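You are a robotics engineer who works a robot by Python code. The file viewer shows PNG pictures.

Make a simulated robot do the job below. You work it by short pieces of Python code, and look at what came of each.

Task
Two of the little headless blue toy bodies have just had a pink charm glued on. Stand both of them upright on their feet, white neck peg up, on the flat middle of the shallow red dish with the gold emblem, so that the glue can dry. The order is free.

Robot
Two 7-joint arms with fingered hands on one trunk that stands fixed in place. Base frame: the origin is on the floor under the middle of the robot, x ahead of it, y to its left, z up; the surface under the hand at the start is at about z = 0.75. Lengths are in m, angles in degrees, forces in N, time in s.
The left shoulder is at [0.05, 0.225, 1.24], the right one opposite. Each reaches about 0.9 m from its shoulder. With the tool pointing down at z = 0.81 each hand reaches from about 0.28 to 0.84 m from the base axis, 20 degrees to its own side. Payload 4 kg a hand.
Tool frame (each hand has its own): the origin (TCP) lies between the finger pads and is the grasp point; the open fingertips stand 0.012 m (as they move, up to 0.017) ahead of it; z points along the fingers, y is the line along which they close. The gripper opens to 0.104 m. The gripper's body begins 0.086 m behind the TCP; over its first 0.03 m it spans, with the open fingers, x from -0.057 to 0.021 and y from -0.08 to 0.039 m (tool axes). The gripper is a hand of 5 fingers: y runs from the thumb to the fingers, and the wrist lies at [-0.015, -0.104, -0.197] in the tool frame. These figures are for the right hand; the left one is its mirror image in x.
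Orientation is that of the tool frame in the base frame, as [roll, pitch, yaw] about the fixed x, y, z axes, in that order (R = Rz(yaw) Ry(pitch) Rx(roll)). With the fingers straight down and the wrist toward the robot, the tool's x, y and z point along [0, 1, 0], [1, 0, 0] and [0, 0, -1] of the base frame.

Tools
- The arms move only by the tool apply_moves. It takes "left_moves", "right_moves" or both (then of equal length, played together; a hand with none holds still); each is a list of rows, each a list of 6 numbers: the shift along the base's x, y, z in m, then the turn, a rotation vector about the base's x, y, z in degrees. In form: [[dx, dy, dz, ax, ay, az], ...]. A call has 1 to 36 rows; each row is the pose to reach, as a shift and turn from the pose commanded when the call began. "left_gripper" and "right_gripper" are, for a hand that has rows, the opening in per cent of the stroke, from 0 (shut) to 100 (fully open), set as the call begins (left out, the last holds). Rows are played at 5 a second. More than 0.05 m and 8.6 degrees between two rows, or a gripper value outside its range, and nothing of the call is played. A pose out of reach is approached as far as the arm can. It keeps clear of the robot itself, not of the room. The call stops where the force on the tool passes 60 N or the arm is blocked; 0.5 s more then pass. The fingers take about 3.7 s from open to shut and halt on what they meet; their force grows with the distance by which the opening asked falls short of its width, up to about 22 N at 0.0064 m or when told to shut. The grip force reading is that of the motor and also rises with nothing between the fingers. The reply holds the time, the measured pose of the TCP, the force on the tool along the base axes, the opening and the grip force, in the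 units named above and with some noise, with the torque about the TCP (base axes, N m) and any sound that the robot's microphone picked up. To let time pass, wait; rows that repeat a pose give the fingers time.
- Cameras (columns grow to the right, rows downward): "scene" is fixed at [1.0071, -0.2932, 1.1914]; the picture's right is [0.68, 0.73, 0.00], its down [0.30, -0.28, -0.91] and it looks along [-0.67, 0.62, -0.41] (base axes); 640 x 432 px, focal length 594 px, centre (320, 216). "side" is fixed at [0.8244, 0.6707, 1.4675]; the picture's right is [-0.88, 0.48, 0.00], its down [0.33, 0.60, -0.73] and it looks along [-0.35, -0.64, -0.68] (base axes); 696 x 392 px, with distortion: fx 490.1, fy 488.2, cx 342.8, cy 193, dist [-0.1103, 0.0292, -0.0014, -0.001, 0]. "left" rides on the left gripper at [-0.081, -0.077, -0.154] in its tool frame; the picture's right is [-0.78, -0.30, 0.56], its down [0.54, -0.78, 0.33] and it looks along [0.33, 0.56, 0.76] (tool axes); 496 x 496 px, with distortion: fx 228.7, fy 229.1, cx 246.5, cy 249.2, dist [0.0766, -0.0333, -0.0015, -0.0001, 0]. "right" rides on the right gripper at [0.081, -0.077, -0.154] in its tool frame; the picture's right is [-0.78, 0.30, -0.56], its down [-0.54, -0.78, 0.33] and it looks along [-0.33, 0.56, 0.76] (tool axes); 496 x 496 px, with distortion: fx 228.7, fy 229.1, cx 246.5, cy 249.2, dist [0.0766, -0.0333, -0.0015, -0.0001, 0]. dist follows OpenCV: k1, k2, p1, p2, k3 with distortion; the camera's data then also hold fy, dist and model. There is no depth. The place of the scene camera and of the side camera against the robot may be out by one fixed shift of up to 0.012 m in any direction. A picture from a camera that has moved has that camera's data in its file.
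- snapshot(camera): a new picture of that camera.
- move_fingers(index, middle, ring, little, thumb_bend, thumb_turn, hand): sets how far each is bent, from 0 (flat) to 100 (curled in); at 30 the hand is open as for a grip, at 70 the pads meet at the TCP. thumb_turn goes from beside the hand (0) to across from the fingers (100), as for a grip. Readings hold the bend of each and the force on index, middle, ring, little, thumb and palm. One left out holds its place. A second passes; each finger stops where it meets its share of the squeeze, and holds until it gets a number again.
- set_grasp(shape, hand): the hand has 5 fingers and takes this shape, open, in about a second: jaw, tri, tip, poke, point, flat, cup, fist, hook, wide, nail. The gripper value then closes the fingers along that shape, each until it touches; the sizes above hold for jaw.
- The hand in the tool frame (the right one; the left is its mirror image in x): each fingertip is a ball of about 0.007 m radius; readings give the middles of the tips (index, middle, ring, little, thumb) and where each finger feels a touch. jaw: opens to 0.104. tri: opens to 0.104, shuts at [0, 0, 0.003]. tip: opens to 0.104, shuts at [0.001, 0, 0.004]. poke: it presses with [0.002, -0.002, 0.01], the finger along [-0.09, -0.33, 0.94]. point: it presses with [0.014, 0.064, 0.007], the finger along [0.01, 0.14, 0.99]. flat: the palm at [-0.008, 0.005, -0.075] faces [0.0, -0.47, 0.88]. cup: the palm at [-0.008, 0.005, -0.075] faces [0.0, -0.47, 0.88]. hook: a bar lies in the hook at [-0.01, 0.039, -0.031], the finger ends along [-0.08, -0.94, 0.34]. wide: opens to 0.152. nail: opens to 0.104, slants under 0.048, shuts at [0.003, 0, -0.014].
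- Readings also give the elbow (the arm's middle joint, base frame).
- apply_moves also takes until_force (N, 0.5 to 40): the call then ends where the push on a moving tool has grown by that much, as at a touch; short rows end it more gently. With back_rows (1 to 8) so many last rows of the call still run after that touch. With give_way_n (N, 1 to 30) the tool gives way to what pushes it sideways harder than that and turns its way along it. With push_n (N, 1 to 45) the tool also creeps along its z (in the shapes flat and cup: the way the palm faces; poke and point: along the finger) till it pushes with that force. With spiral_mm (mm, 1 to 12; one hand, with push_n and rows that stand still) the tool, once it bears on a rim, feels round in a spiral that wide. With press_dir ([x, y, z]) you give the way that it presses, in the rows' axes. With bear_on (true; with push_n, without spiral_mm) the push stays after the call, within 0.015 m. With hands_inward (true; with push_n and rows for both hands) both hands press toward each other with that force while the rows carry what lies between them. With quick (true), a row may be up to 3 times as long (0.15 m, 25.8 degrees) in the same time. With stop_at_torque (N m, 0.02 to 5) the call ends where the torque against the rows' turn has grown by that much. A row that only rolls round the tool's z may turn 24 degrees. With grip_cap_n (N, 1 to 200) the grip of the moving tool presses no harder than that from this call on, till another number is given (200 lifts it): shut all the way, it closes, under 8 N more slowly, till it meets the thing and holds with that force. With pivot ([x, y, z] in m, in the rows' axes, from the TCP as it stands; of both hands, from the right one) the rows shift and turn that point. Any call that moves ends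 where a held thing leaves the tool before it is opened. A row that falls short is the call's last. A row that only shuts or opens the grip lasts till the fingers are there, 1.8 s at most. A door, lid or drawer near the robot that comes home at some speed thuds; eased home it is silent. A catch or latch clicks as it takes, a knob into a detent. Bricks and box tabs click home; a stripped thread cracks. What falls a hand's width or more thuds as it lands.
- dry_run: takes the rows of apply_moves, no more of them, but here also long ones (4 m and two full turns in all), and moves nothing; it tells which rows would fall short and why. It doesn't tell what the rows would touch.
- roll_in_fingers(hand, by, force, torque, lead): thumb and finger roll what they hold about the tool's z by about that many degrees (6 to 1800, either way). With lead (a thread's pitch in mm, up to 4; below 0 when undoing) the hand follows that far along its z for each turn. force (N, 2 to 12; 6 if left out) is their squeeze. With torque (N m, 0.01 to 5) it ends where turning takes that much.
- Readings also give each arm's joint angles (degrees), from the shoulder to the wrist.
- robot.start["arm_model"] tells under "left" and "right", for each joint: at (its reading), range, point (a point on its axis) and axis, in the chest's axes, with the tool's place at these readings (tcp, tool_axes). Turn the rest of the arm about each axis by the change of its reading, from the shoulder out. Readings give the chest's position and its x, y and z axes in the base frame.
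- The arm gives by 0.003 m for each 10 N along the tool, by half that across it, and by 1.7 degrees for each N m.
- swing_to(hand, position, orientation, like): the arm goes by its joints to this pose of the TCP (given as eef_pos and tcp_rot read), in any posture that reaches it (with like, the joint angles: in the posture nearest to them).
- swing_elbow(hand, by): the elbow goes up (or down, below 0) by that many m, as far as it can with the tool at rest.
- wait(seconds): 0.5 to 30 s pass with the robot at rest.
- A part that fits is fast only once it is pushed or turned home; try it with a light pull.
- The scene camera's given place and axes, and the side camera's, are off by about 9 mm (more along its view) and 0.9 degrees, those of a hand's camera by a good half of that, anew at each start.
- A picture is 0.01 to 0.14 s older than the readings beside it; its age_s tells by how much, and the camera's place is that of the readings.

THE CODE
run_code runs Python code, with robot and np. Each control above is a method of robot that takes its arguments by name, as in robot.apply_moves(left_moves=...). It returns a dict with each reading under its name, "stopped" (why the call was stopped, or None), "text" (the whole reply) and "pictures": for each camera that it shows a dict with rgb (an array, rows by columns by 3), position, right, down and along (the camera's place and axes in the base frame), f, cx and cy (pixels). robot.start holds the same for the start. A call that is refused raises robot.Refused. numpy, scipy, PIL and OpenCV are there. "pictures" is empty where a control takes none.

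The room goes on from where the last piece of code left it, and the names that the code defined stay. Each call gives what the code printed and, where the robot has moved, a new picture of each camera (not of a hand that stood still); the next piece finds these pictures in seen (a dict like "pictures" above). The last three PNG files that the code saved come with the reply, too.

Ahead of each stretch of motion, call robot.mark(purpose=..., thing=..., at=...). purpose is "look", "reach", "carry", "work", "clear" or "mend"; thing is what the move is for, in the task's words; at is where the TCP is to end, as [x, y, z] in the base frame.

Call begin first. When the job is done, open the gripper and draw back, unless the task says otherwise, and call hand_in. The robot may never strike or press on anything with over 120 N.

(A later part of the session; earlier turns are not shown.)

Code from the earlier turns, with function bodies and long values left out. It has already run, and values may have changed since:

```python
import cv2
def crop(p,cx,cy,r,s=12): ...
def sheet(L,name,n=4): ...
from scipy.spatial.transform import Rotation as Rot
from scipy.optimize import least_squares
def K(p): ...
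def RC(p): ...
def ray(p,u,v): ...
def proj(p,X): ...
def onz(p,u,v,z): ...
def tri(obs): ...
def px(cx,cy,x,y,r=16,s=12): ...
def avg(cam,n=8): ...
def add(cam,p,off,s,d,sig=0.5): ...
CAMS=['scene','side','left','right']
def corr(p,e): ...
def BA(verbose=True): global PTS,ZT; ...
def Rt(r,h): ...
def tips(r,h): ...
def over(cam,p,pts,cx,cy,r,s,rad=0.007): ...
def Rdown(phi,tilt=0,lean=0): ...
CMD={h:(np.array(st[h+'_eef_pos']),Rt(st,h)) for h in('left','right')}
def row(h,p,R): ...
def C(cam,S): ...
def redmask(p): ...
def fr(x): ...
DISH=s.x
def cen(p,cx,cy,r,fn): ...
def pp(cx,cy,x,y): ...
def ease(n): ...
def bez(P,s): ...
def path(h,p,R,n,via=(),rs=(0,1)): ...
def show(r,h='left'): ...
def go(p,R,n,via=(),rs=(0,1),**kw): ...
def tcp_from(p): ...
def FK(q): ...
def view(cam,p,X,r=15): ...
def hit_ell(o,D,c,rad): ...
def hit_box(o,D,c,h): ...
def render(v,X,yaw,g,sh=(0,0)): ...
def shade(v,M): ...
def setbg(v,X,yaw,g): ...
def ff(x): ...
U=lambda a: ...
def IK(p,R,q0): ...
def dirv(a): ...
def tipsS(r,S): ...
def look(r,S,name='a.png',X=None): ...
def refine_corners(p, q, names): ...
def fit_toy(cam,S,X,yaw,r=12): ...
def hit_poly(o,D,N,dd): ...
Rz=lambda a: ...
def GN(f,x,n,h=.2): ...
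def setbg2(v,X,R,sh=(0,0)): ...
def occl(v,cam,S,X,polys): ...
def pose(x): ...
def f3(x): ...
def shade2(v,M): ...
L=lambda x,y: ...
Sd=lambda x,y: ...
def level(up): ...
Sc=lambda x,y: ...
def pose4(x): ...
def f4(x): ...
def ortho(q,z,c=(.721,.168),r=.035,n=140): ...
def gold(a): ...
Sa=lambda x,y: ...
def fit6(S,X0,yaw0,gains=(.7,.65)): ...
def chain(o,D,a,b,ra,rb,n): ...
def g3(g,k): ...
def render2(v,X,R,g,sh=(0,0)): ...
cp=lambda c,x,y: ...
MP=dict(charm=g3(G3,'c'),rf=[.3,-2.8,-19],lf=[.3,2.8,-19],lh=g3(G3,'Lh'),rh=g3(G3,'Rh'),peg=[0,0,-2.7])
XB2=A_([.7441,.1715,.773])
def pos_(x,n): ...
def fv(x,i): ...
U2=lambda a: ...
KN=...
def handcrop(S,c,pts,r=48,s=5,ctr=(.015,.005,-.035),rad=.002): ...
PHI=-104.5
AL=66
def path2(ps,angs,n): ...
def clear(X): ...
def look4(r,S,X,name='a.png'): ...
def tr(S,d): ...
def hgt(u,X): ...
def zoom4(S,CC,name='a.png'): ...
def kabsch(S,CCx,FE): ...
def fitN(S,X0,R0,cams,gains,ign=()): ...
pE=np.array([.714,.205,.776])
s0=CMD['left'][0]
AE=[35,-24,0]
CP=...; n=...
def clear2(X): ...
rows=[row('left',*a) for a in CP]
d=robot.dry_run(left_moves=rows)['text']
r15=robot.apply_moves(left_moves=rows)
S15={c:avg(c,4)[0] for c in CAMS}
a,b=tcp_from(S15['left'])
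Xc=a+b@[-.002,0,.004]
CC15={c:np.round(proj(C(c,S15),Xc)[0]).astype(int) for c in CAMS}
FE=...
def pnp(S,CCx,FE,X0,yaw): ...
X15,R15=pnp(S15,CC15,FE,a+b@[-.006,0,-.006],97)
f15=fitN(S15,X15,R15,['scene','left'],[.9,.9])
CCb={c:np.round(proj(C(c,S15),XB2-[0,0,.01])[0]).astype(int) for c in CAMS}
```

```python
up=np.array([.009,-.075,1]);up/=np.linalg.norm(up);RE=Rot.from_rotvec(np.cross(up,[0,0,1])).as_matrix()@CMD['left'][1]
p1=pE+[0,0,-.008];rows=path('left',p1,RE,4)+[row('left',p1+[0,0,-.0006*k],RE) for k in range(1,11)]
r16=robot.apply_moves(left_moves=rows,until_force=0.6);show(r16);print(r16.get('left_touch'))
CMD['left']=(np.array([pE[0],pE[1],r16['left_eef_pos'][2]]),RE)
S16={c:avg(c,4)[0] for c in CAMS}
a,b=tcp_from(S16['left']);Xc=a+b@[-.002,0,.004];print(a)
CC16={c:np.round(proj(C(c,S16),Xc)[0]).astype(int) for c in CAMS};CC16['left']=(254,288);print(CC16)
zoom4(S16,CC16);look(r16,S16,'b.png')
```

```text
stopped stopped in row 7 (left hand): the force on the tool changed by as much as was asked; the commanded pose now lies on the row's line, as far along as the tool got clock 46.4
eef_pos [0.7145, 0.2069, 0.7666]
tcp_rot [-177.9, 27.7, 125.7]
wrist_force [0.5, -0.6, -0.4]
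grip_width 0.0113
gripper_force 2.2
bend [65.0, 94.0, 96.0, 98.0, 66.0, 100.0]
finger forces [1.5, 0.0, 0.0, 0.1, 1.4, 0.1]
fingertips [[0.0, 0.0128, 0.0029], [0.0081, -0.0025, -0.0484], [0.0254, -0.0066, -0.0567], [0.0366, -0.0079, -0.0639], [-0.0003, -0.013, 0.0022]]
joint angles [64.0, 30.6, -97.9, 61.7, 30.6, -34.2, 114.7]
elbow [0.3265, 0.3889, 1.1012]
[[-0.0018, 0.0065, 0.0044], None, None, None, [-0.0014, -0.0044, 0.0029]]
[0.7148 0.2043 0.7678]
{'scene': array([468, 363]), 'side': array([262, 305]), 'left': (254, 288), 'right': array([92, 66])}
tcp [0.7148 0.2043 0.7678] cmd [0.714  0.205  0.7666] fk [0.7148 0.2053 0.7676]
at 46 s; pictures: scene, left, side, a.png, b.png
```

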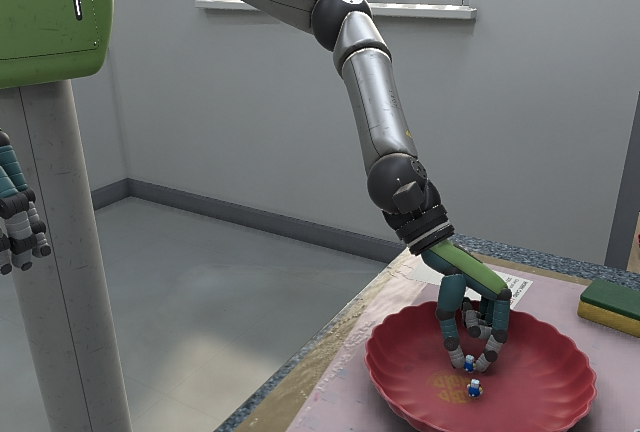

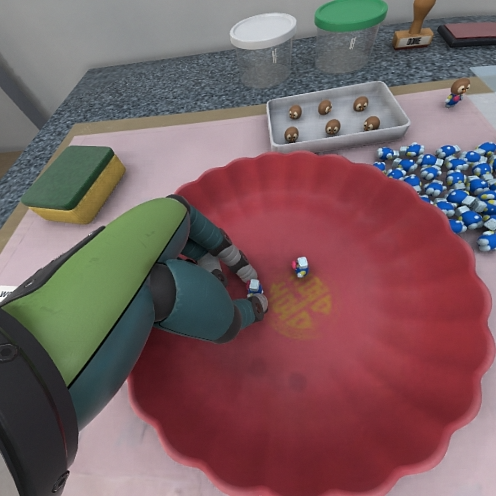

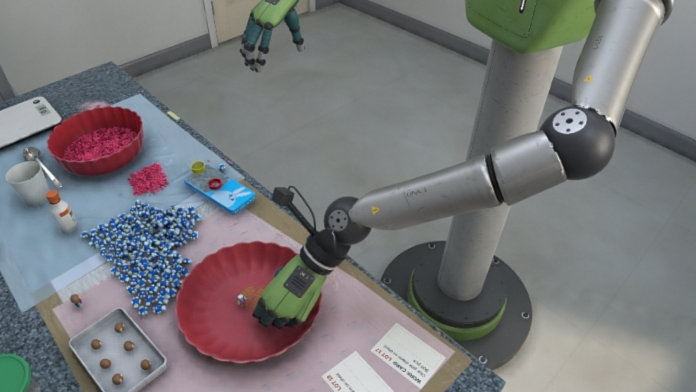

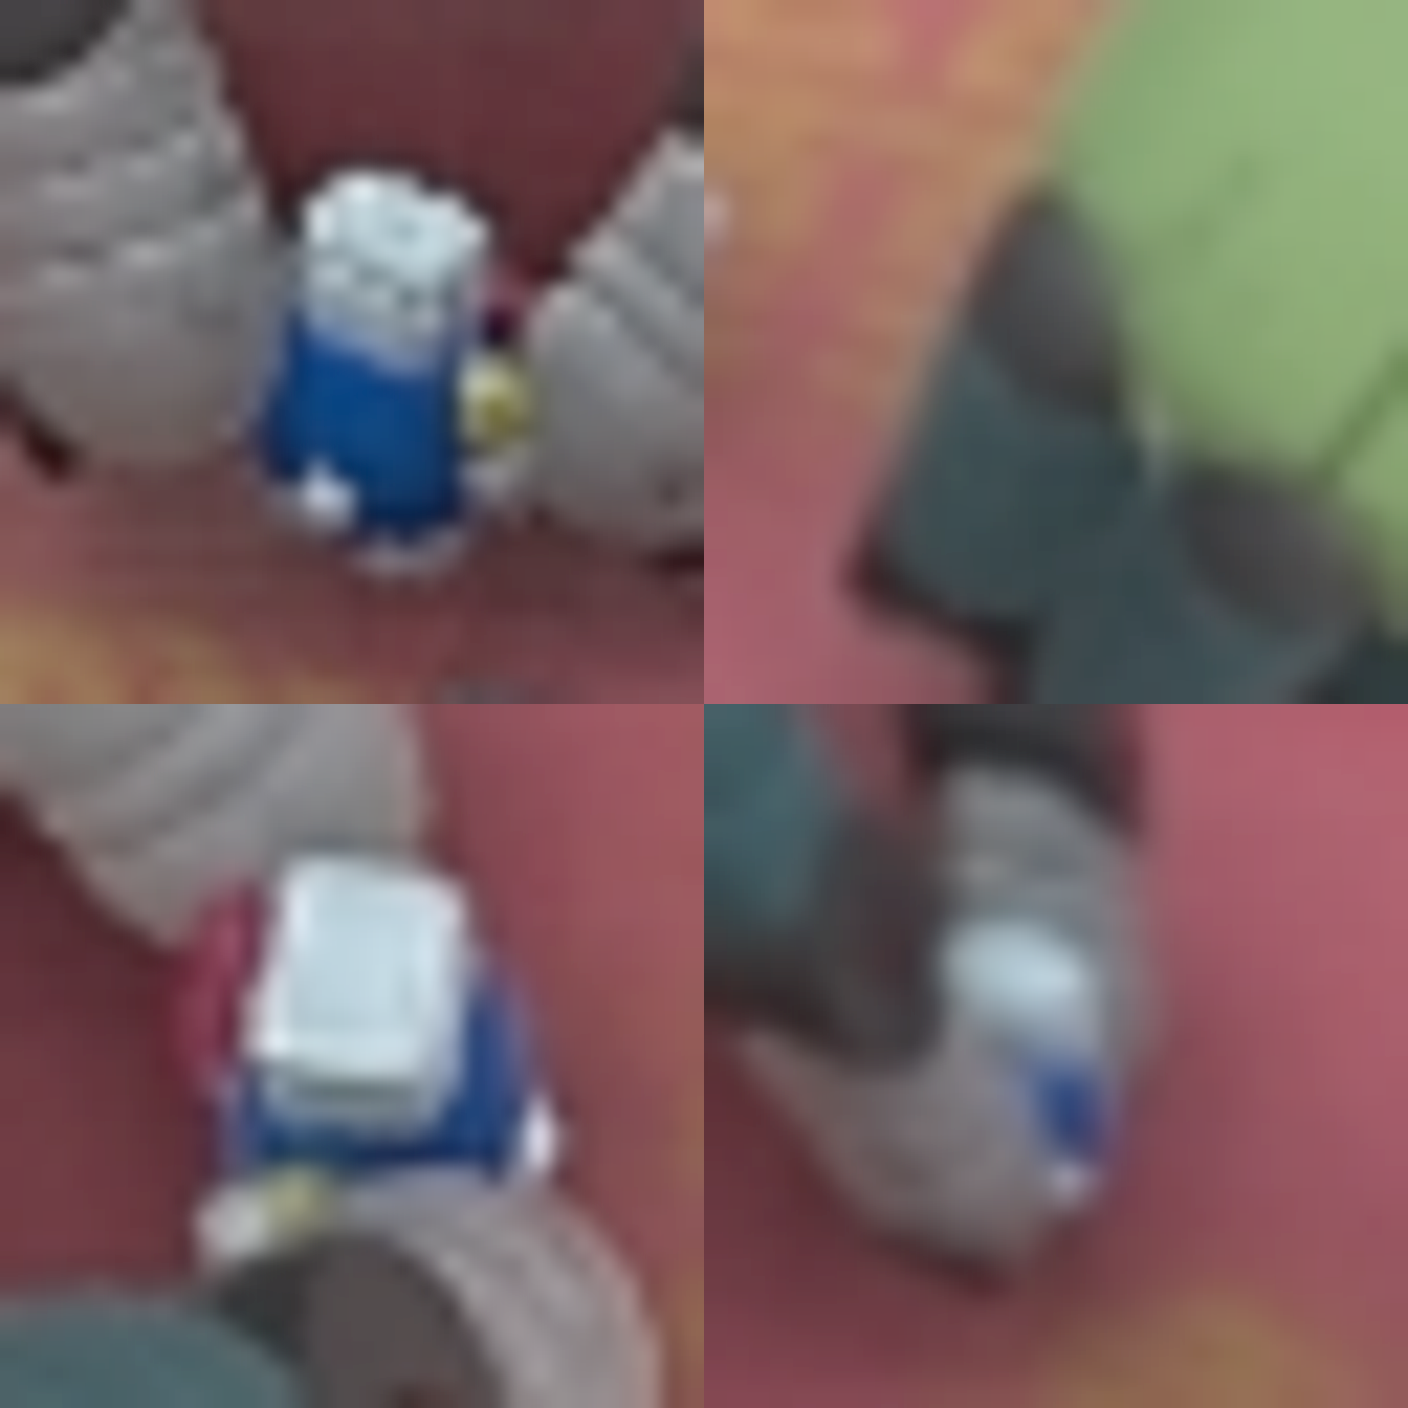

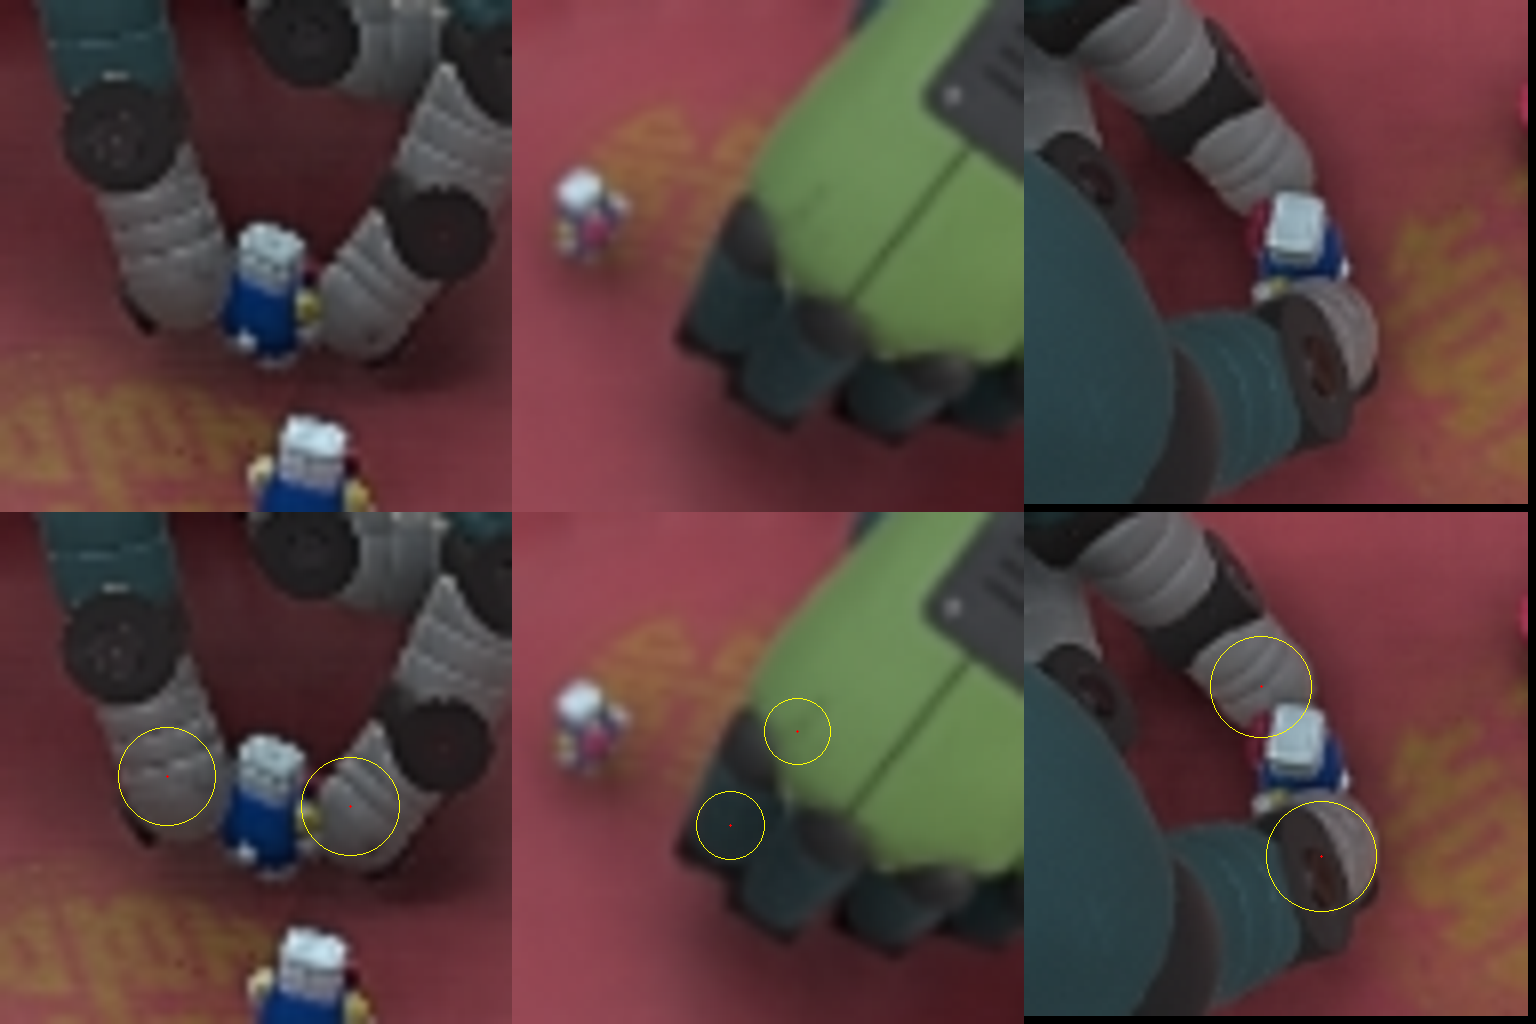

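```python
def topc(S,c,X,r=6):
    u=np.round(proj(C(c,S),X)[0]).astype(int);a=S[c]['rgb'][u[1]-r:u[1]+r+1,u[0]-r:u[0]+r+1,1].astype(np.float32)
    a=cv2.resize(a,None,fx=8,fy=8,interpolation=cv2.INTER_CUBIC);m=(a>.84*np.percentile(a,95)).astype(np.uint8)
    m=cv2.morphologyEx(m,cv2.MORPH_OPEN,np.ones((13,13),np.uint8));n,l,s,ce=cv2.connectedComponentsWithStats(m);k=1+s[1:,4].argmax()
    return u-r+(ce[k]+.5)/8-.5
for nm,X in[('first',XB2+[0,0,.001]),('second',a+b@[-.005,.001,-.004])]:
    ob={c:(C(c,S16),*topc(S16,c,X)) for c in('scene','left','right')}
    print(nm,tri(list(ob.values())),tri([ob['scene'],ob['left']])[0],tri([ob['scene'],ob['right']])[0])
f16=fitN(S16,a+b@[-.005,.001,-.004],Rz(94),['scene','left'],[.9,.9]);fb=fitN(S16,XB2,Rz(112),['scene','left'],[.9,.9])
FE=dict(top=dict(scene=(395,228),left=(358,262),right=(315,265)),tail=dict(scene=(325,495),left=(538,435),right=(365,478)),charm=dict(left=(228,282)),lh=dict(left=(235,520)),ls=dict(left=(300,500)),rs=dict(scene=(497,405)),rh=dict(scene=(497,470)))
_=pnp(S16,CC16,FE,a+b@[-.006,0,-.006],94)
```

```text
first (array([0.7441, 0.1712, 0.7717]), [array([-0.8,  0.6]), array([-1.7,  1.3]), array([ 1. , -0.5])]) [0.745  0.1703 0.7733] [0.7436 0.173  0.7702]
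second (array([0.7163, 0.2031, 0.7716]), [array([-0.4,  0.7]), array([-1.4,  1.5]), array([ 0.8, -0.5])]) [0.7172 0.2021 0.7735] [0.7156 0.2044 0.7706]
fit: up [-0.0169 -0.025   0.9995] Fr [ 0.0101 -0.0284  0.9995] tool [-0.4755 -0.0603 -0.8777] top in tool [-1.3217  1.8221 -2.1229] feet [0.7168 0.2057 0.7495]
fit: up [-0.0054  0.01    0.9999] Fr [0.0077 0.0083 0.9999] tool [-0.4565 -0.031  -0.8892] top in tool [-43.226    4.0857  15.3464] feet [0.7443 0.1692 0.7535]
[ 0.4268  0.187  -2.8342  2.1652 -0.641  -1.217 ] [0.4822 0.5672 0.8607 0.9884 1.2015 2.0961] [ 0.2 -0.5 -0.5  0.7  0.9 -1.  -0.5  0.7 -1.   0.3 -0.2  0.8  0.1 -0.9  1.   0.3  1.8 -1.4 -0.7  0.1  0.9 -0.5  0.4 -0.2  0.   0.   0.9 -0.6 -2.2
  0.7] up [-0.0116 -0.0377  0.9992] tool [-0.4868 -0.0665 -0.871 ] feet [0.7171 0.2034 0.7521]
at 46 s; pictures: none, as the robot has not moved
```

```python
robot.mark(purpose='clear',thing='second blue toy body with a pink charm',at=[.58,.33,.95])
r17=robot.apply_moves(left_moves=[[0]*6],left_gripper=32);show(r17);print(r17.get('left_touch'))
S17={c:avg(c,3)[0] for c in CAMS}
look(r17,S17)
```

```text
stopped None clock 47.9
eef_pos [0.7144, 0.2067, 0.7664]
tcp_rot [-177.9, 27.7, 125.7]
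wrist_force [0.2, -0.3, -0.9]
grip_width 0.0315
gripper_force 0.0
bend [57.0, 93.0, 95.0, 96.0, 58.0, 100.0]
finger forces [0.1, 0.1, 0.0, 0.1, 0.1, 0.0]
fingertips [[-0.0003, 0.0234, 0.0043], [0.0089, -0.0028, -0.0476], [0.0248, -0.0074, -0.0556], [0.0364, -0.008, -0.0619], [0.0001, -0.0238, 0.0026]]
joint angles [64.0, 30.6, -97.9, 61.6, 30.6, -34.2, 114.7]
elbow [0.3265, 0.3889, 1.1012]
None
tcp [0.7148 0.2041 0.7675] cmd [0.714  0.205  0.7666] fk [0.7152 0.2062 0.7676]
at 48 s; pictures: scene, left, side, a.png
```

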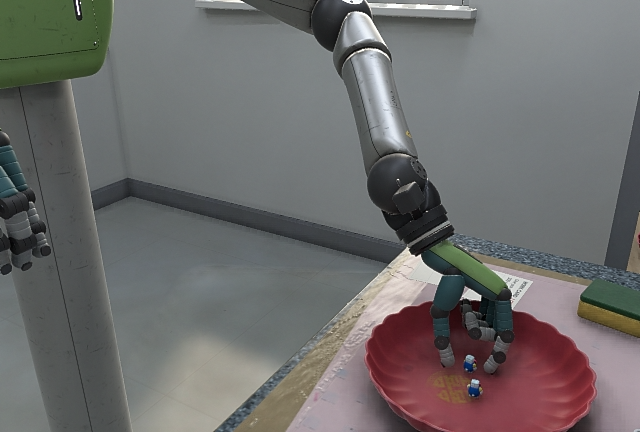

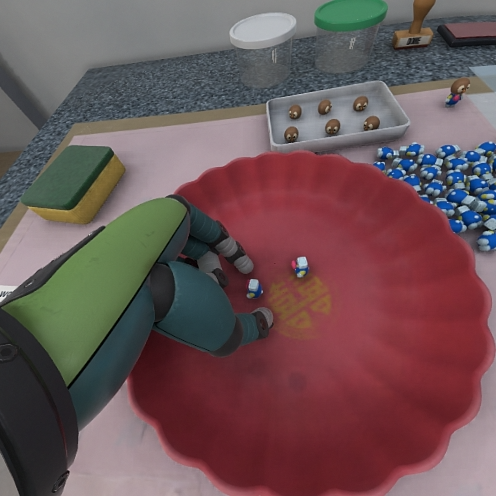

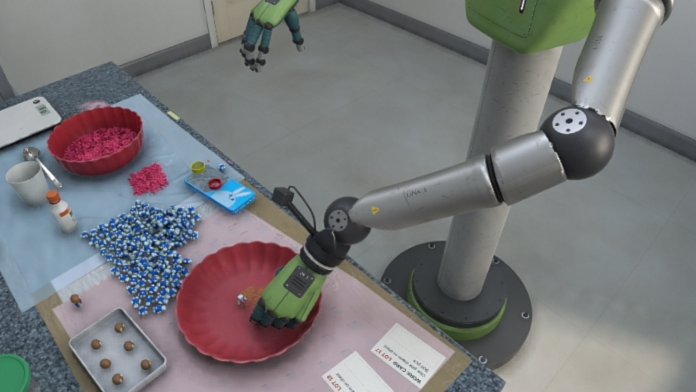

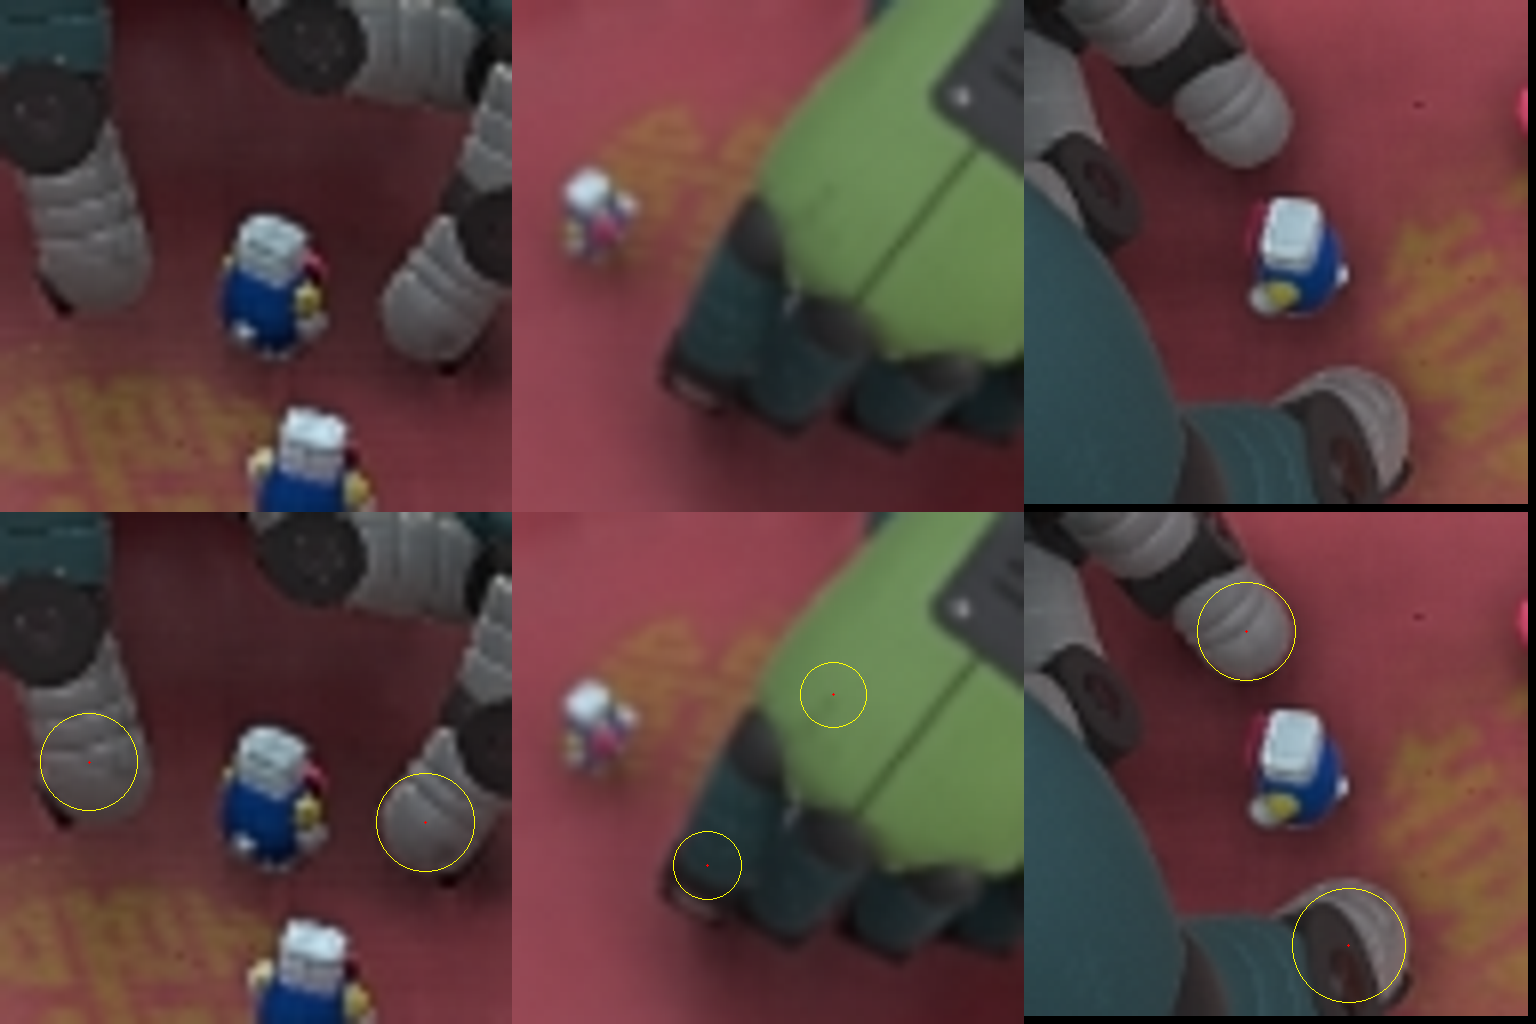

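```python
s0=CMD['left'][0];pF=np.array([.58,.33,.95]);via=[s0+[0,0,.06],s0+[0,0,.13]];RF=Rdown(25)
d=robot.dry_run(left_moves=path('left',pF,RF,13,via,(.15,1)))['text'];assert 'every row' in d
r18=go(pF,RF,13,via,(.15,1),left_gripper=100)
S18={c:avg(c,4)[0] for c in CAMS}
Xm=np.array([.730,.188,.762]);Ls=[]
for c in CAMS:
    u=np.round(proj(C(c,S18),Xm)[0]).astype(int);Ls.append(crop(S18[c],*u,32,11))
sheet(Ls,'a.png',2)
rim={}
for cam,seed in [('scene',(520,350)),('side',(240,335))]:
    m=redmask(S18[cam]);n,l=cv2.connectedComponents(m);m=(l==l[seed[1],seed[0]]).astype(np.uint8)
    c=max(cv2.findContours(m,cv2.RETR_EXTERNAL,cv2.CHAIN_APPROX_NONE)[0],key=len)[:,0][::4]
    if cam=='scene': c=c[c[:,1]<385]
    rim[cam]=[ray(C(cam,S18),*u) for u in c]
D2=least_squares(fr,[.73,.19,.78,.12]).x;print('dish',D2,DISH)
for X in(XB2,np.array([.716,.204,.773])):
    Xt=tri([(C(c,S18),*topc(S18,c,X)) for c in('scene','side')])[0];print(Xt,np.linalg.norm(Xt[:2]-D2[:2]))
```

```text
stopped None clock 50.9
eef_pos [0.5787, 0.3299, 0.9526]
tcp_rot [180.0, 0.2, 115.1]
wrist_force [-0.1, -0.3, -0.2]
grip_width 0.1
gripper_force 0.0
bend [30.0, 93.0, 95.0, 96.0, 15.0, 98.0]
finger forces [0.0, 0.0, 0.1, 0.0, 0.0, 0.0]
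fingertips [[-0.0004, 0.0586, 0.0024], [0.0089, -0.0028, -0.0476], [0.0248, -0.0074, -0.0556], [0.0364, -0.008, -0.0619], [0.0004, -0.0589, 0.0011]]
joint angles [90.4, 59.7, -105.7, 105.7, 47.7, -67.1, 84.4]
elbow [0.2438, 0.5174, 1.2359]
dish [0.7329 0.1885 0.7862 0.1216] [0.7321 0.1888 0.788  0.1213]
[0.7442 0.1719 0.7723] 0.020043262978881652
[0.7165 0.2037 0.7726] 0.02238058836295534
at 51 s; pictures: scene, left, side, a.png
```

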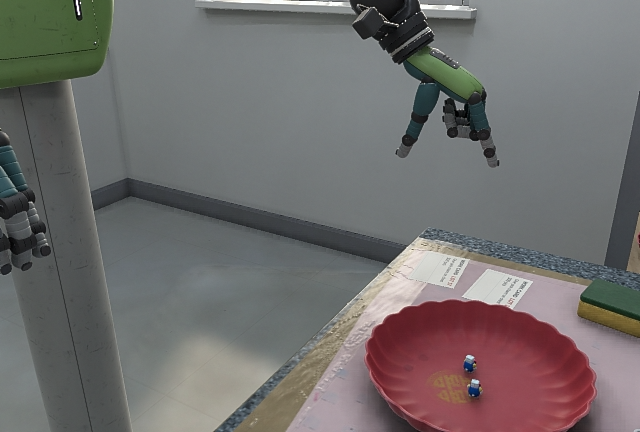

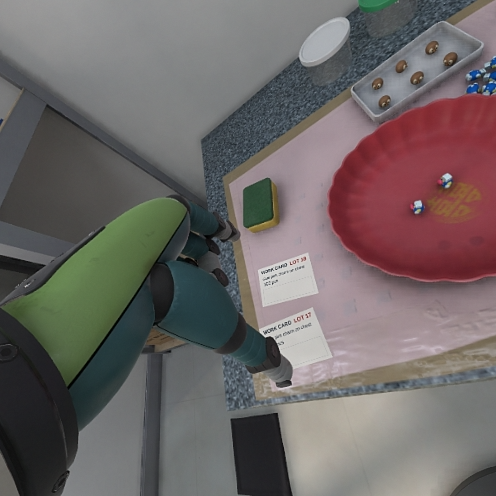

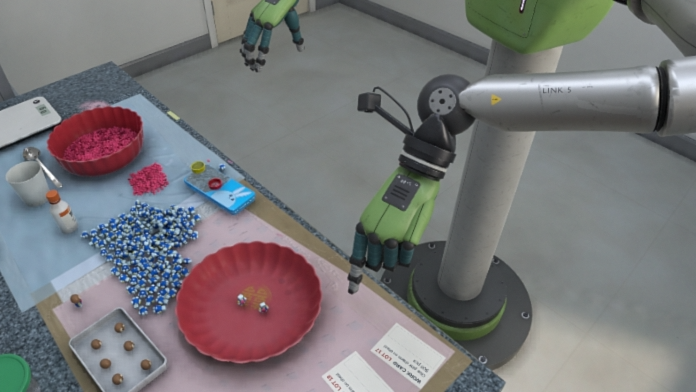

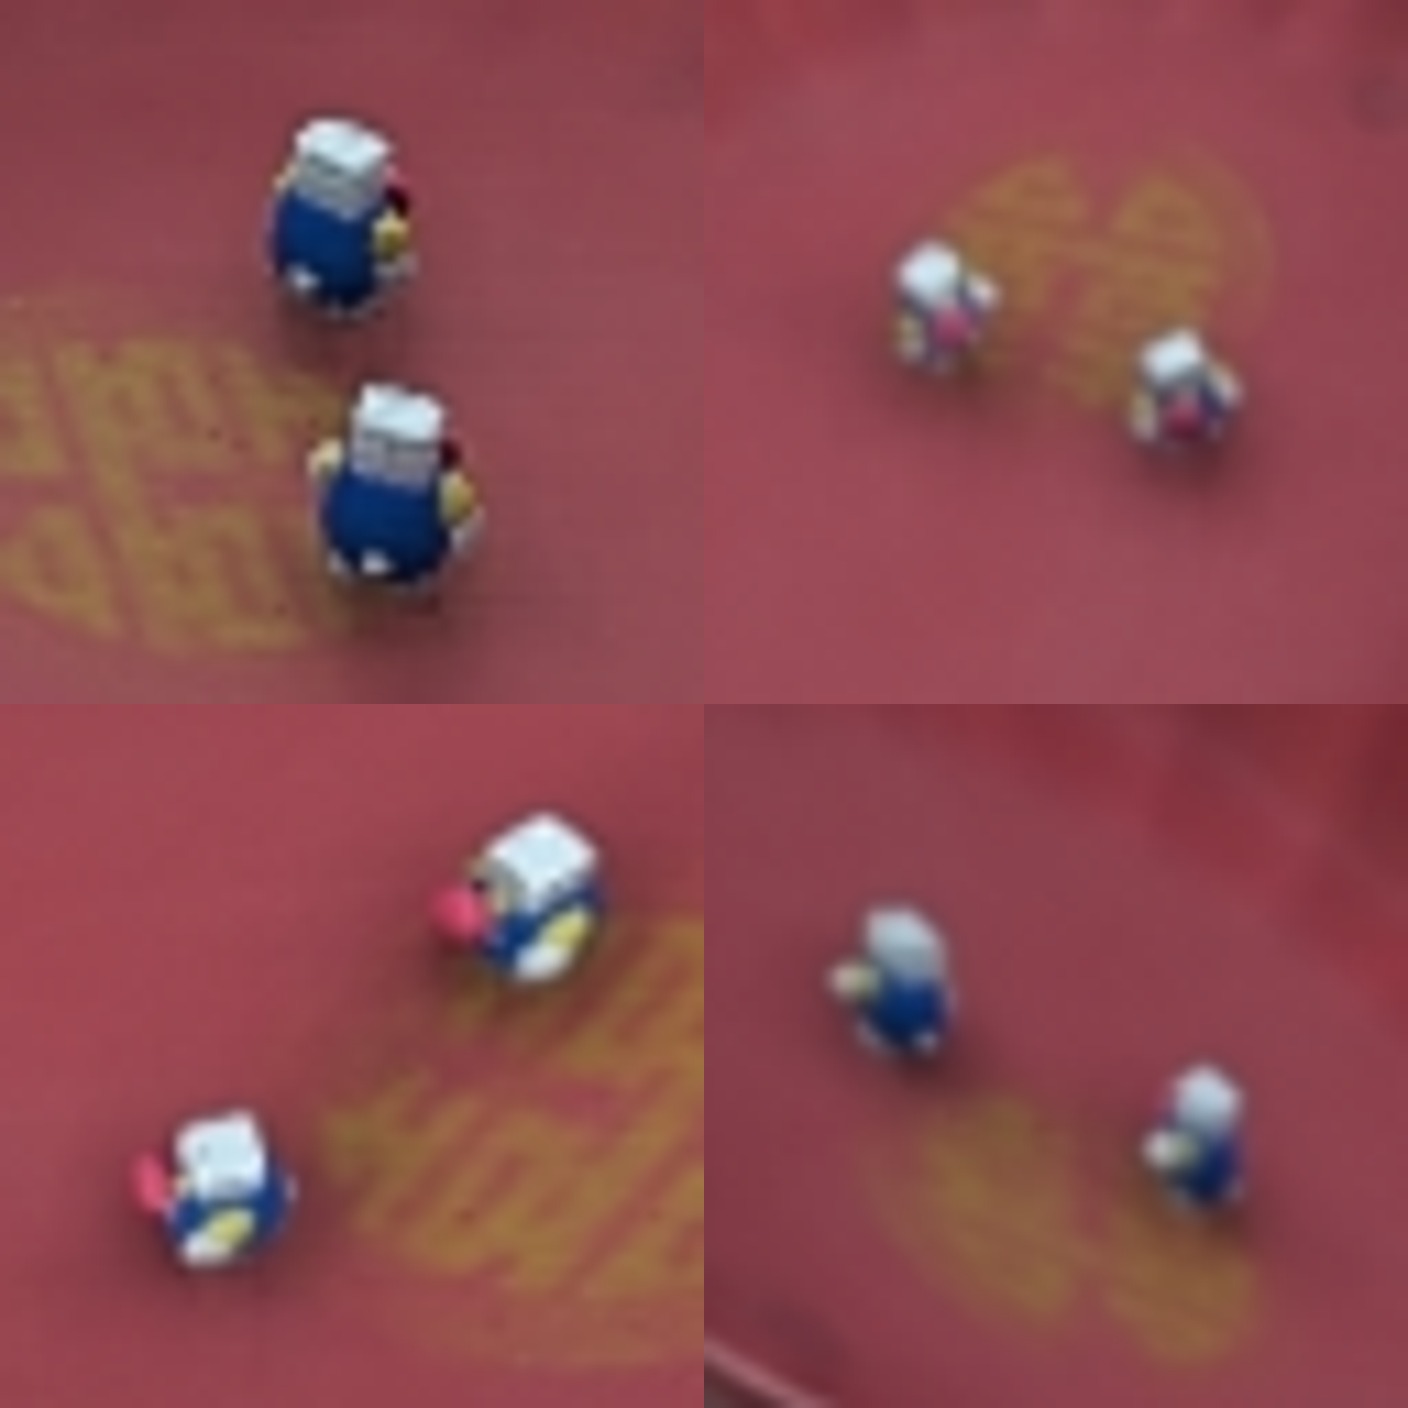

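Request:
hand_in()

```text
Handed in.
```

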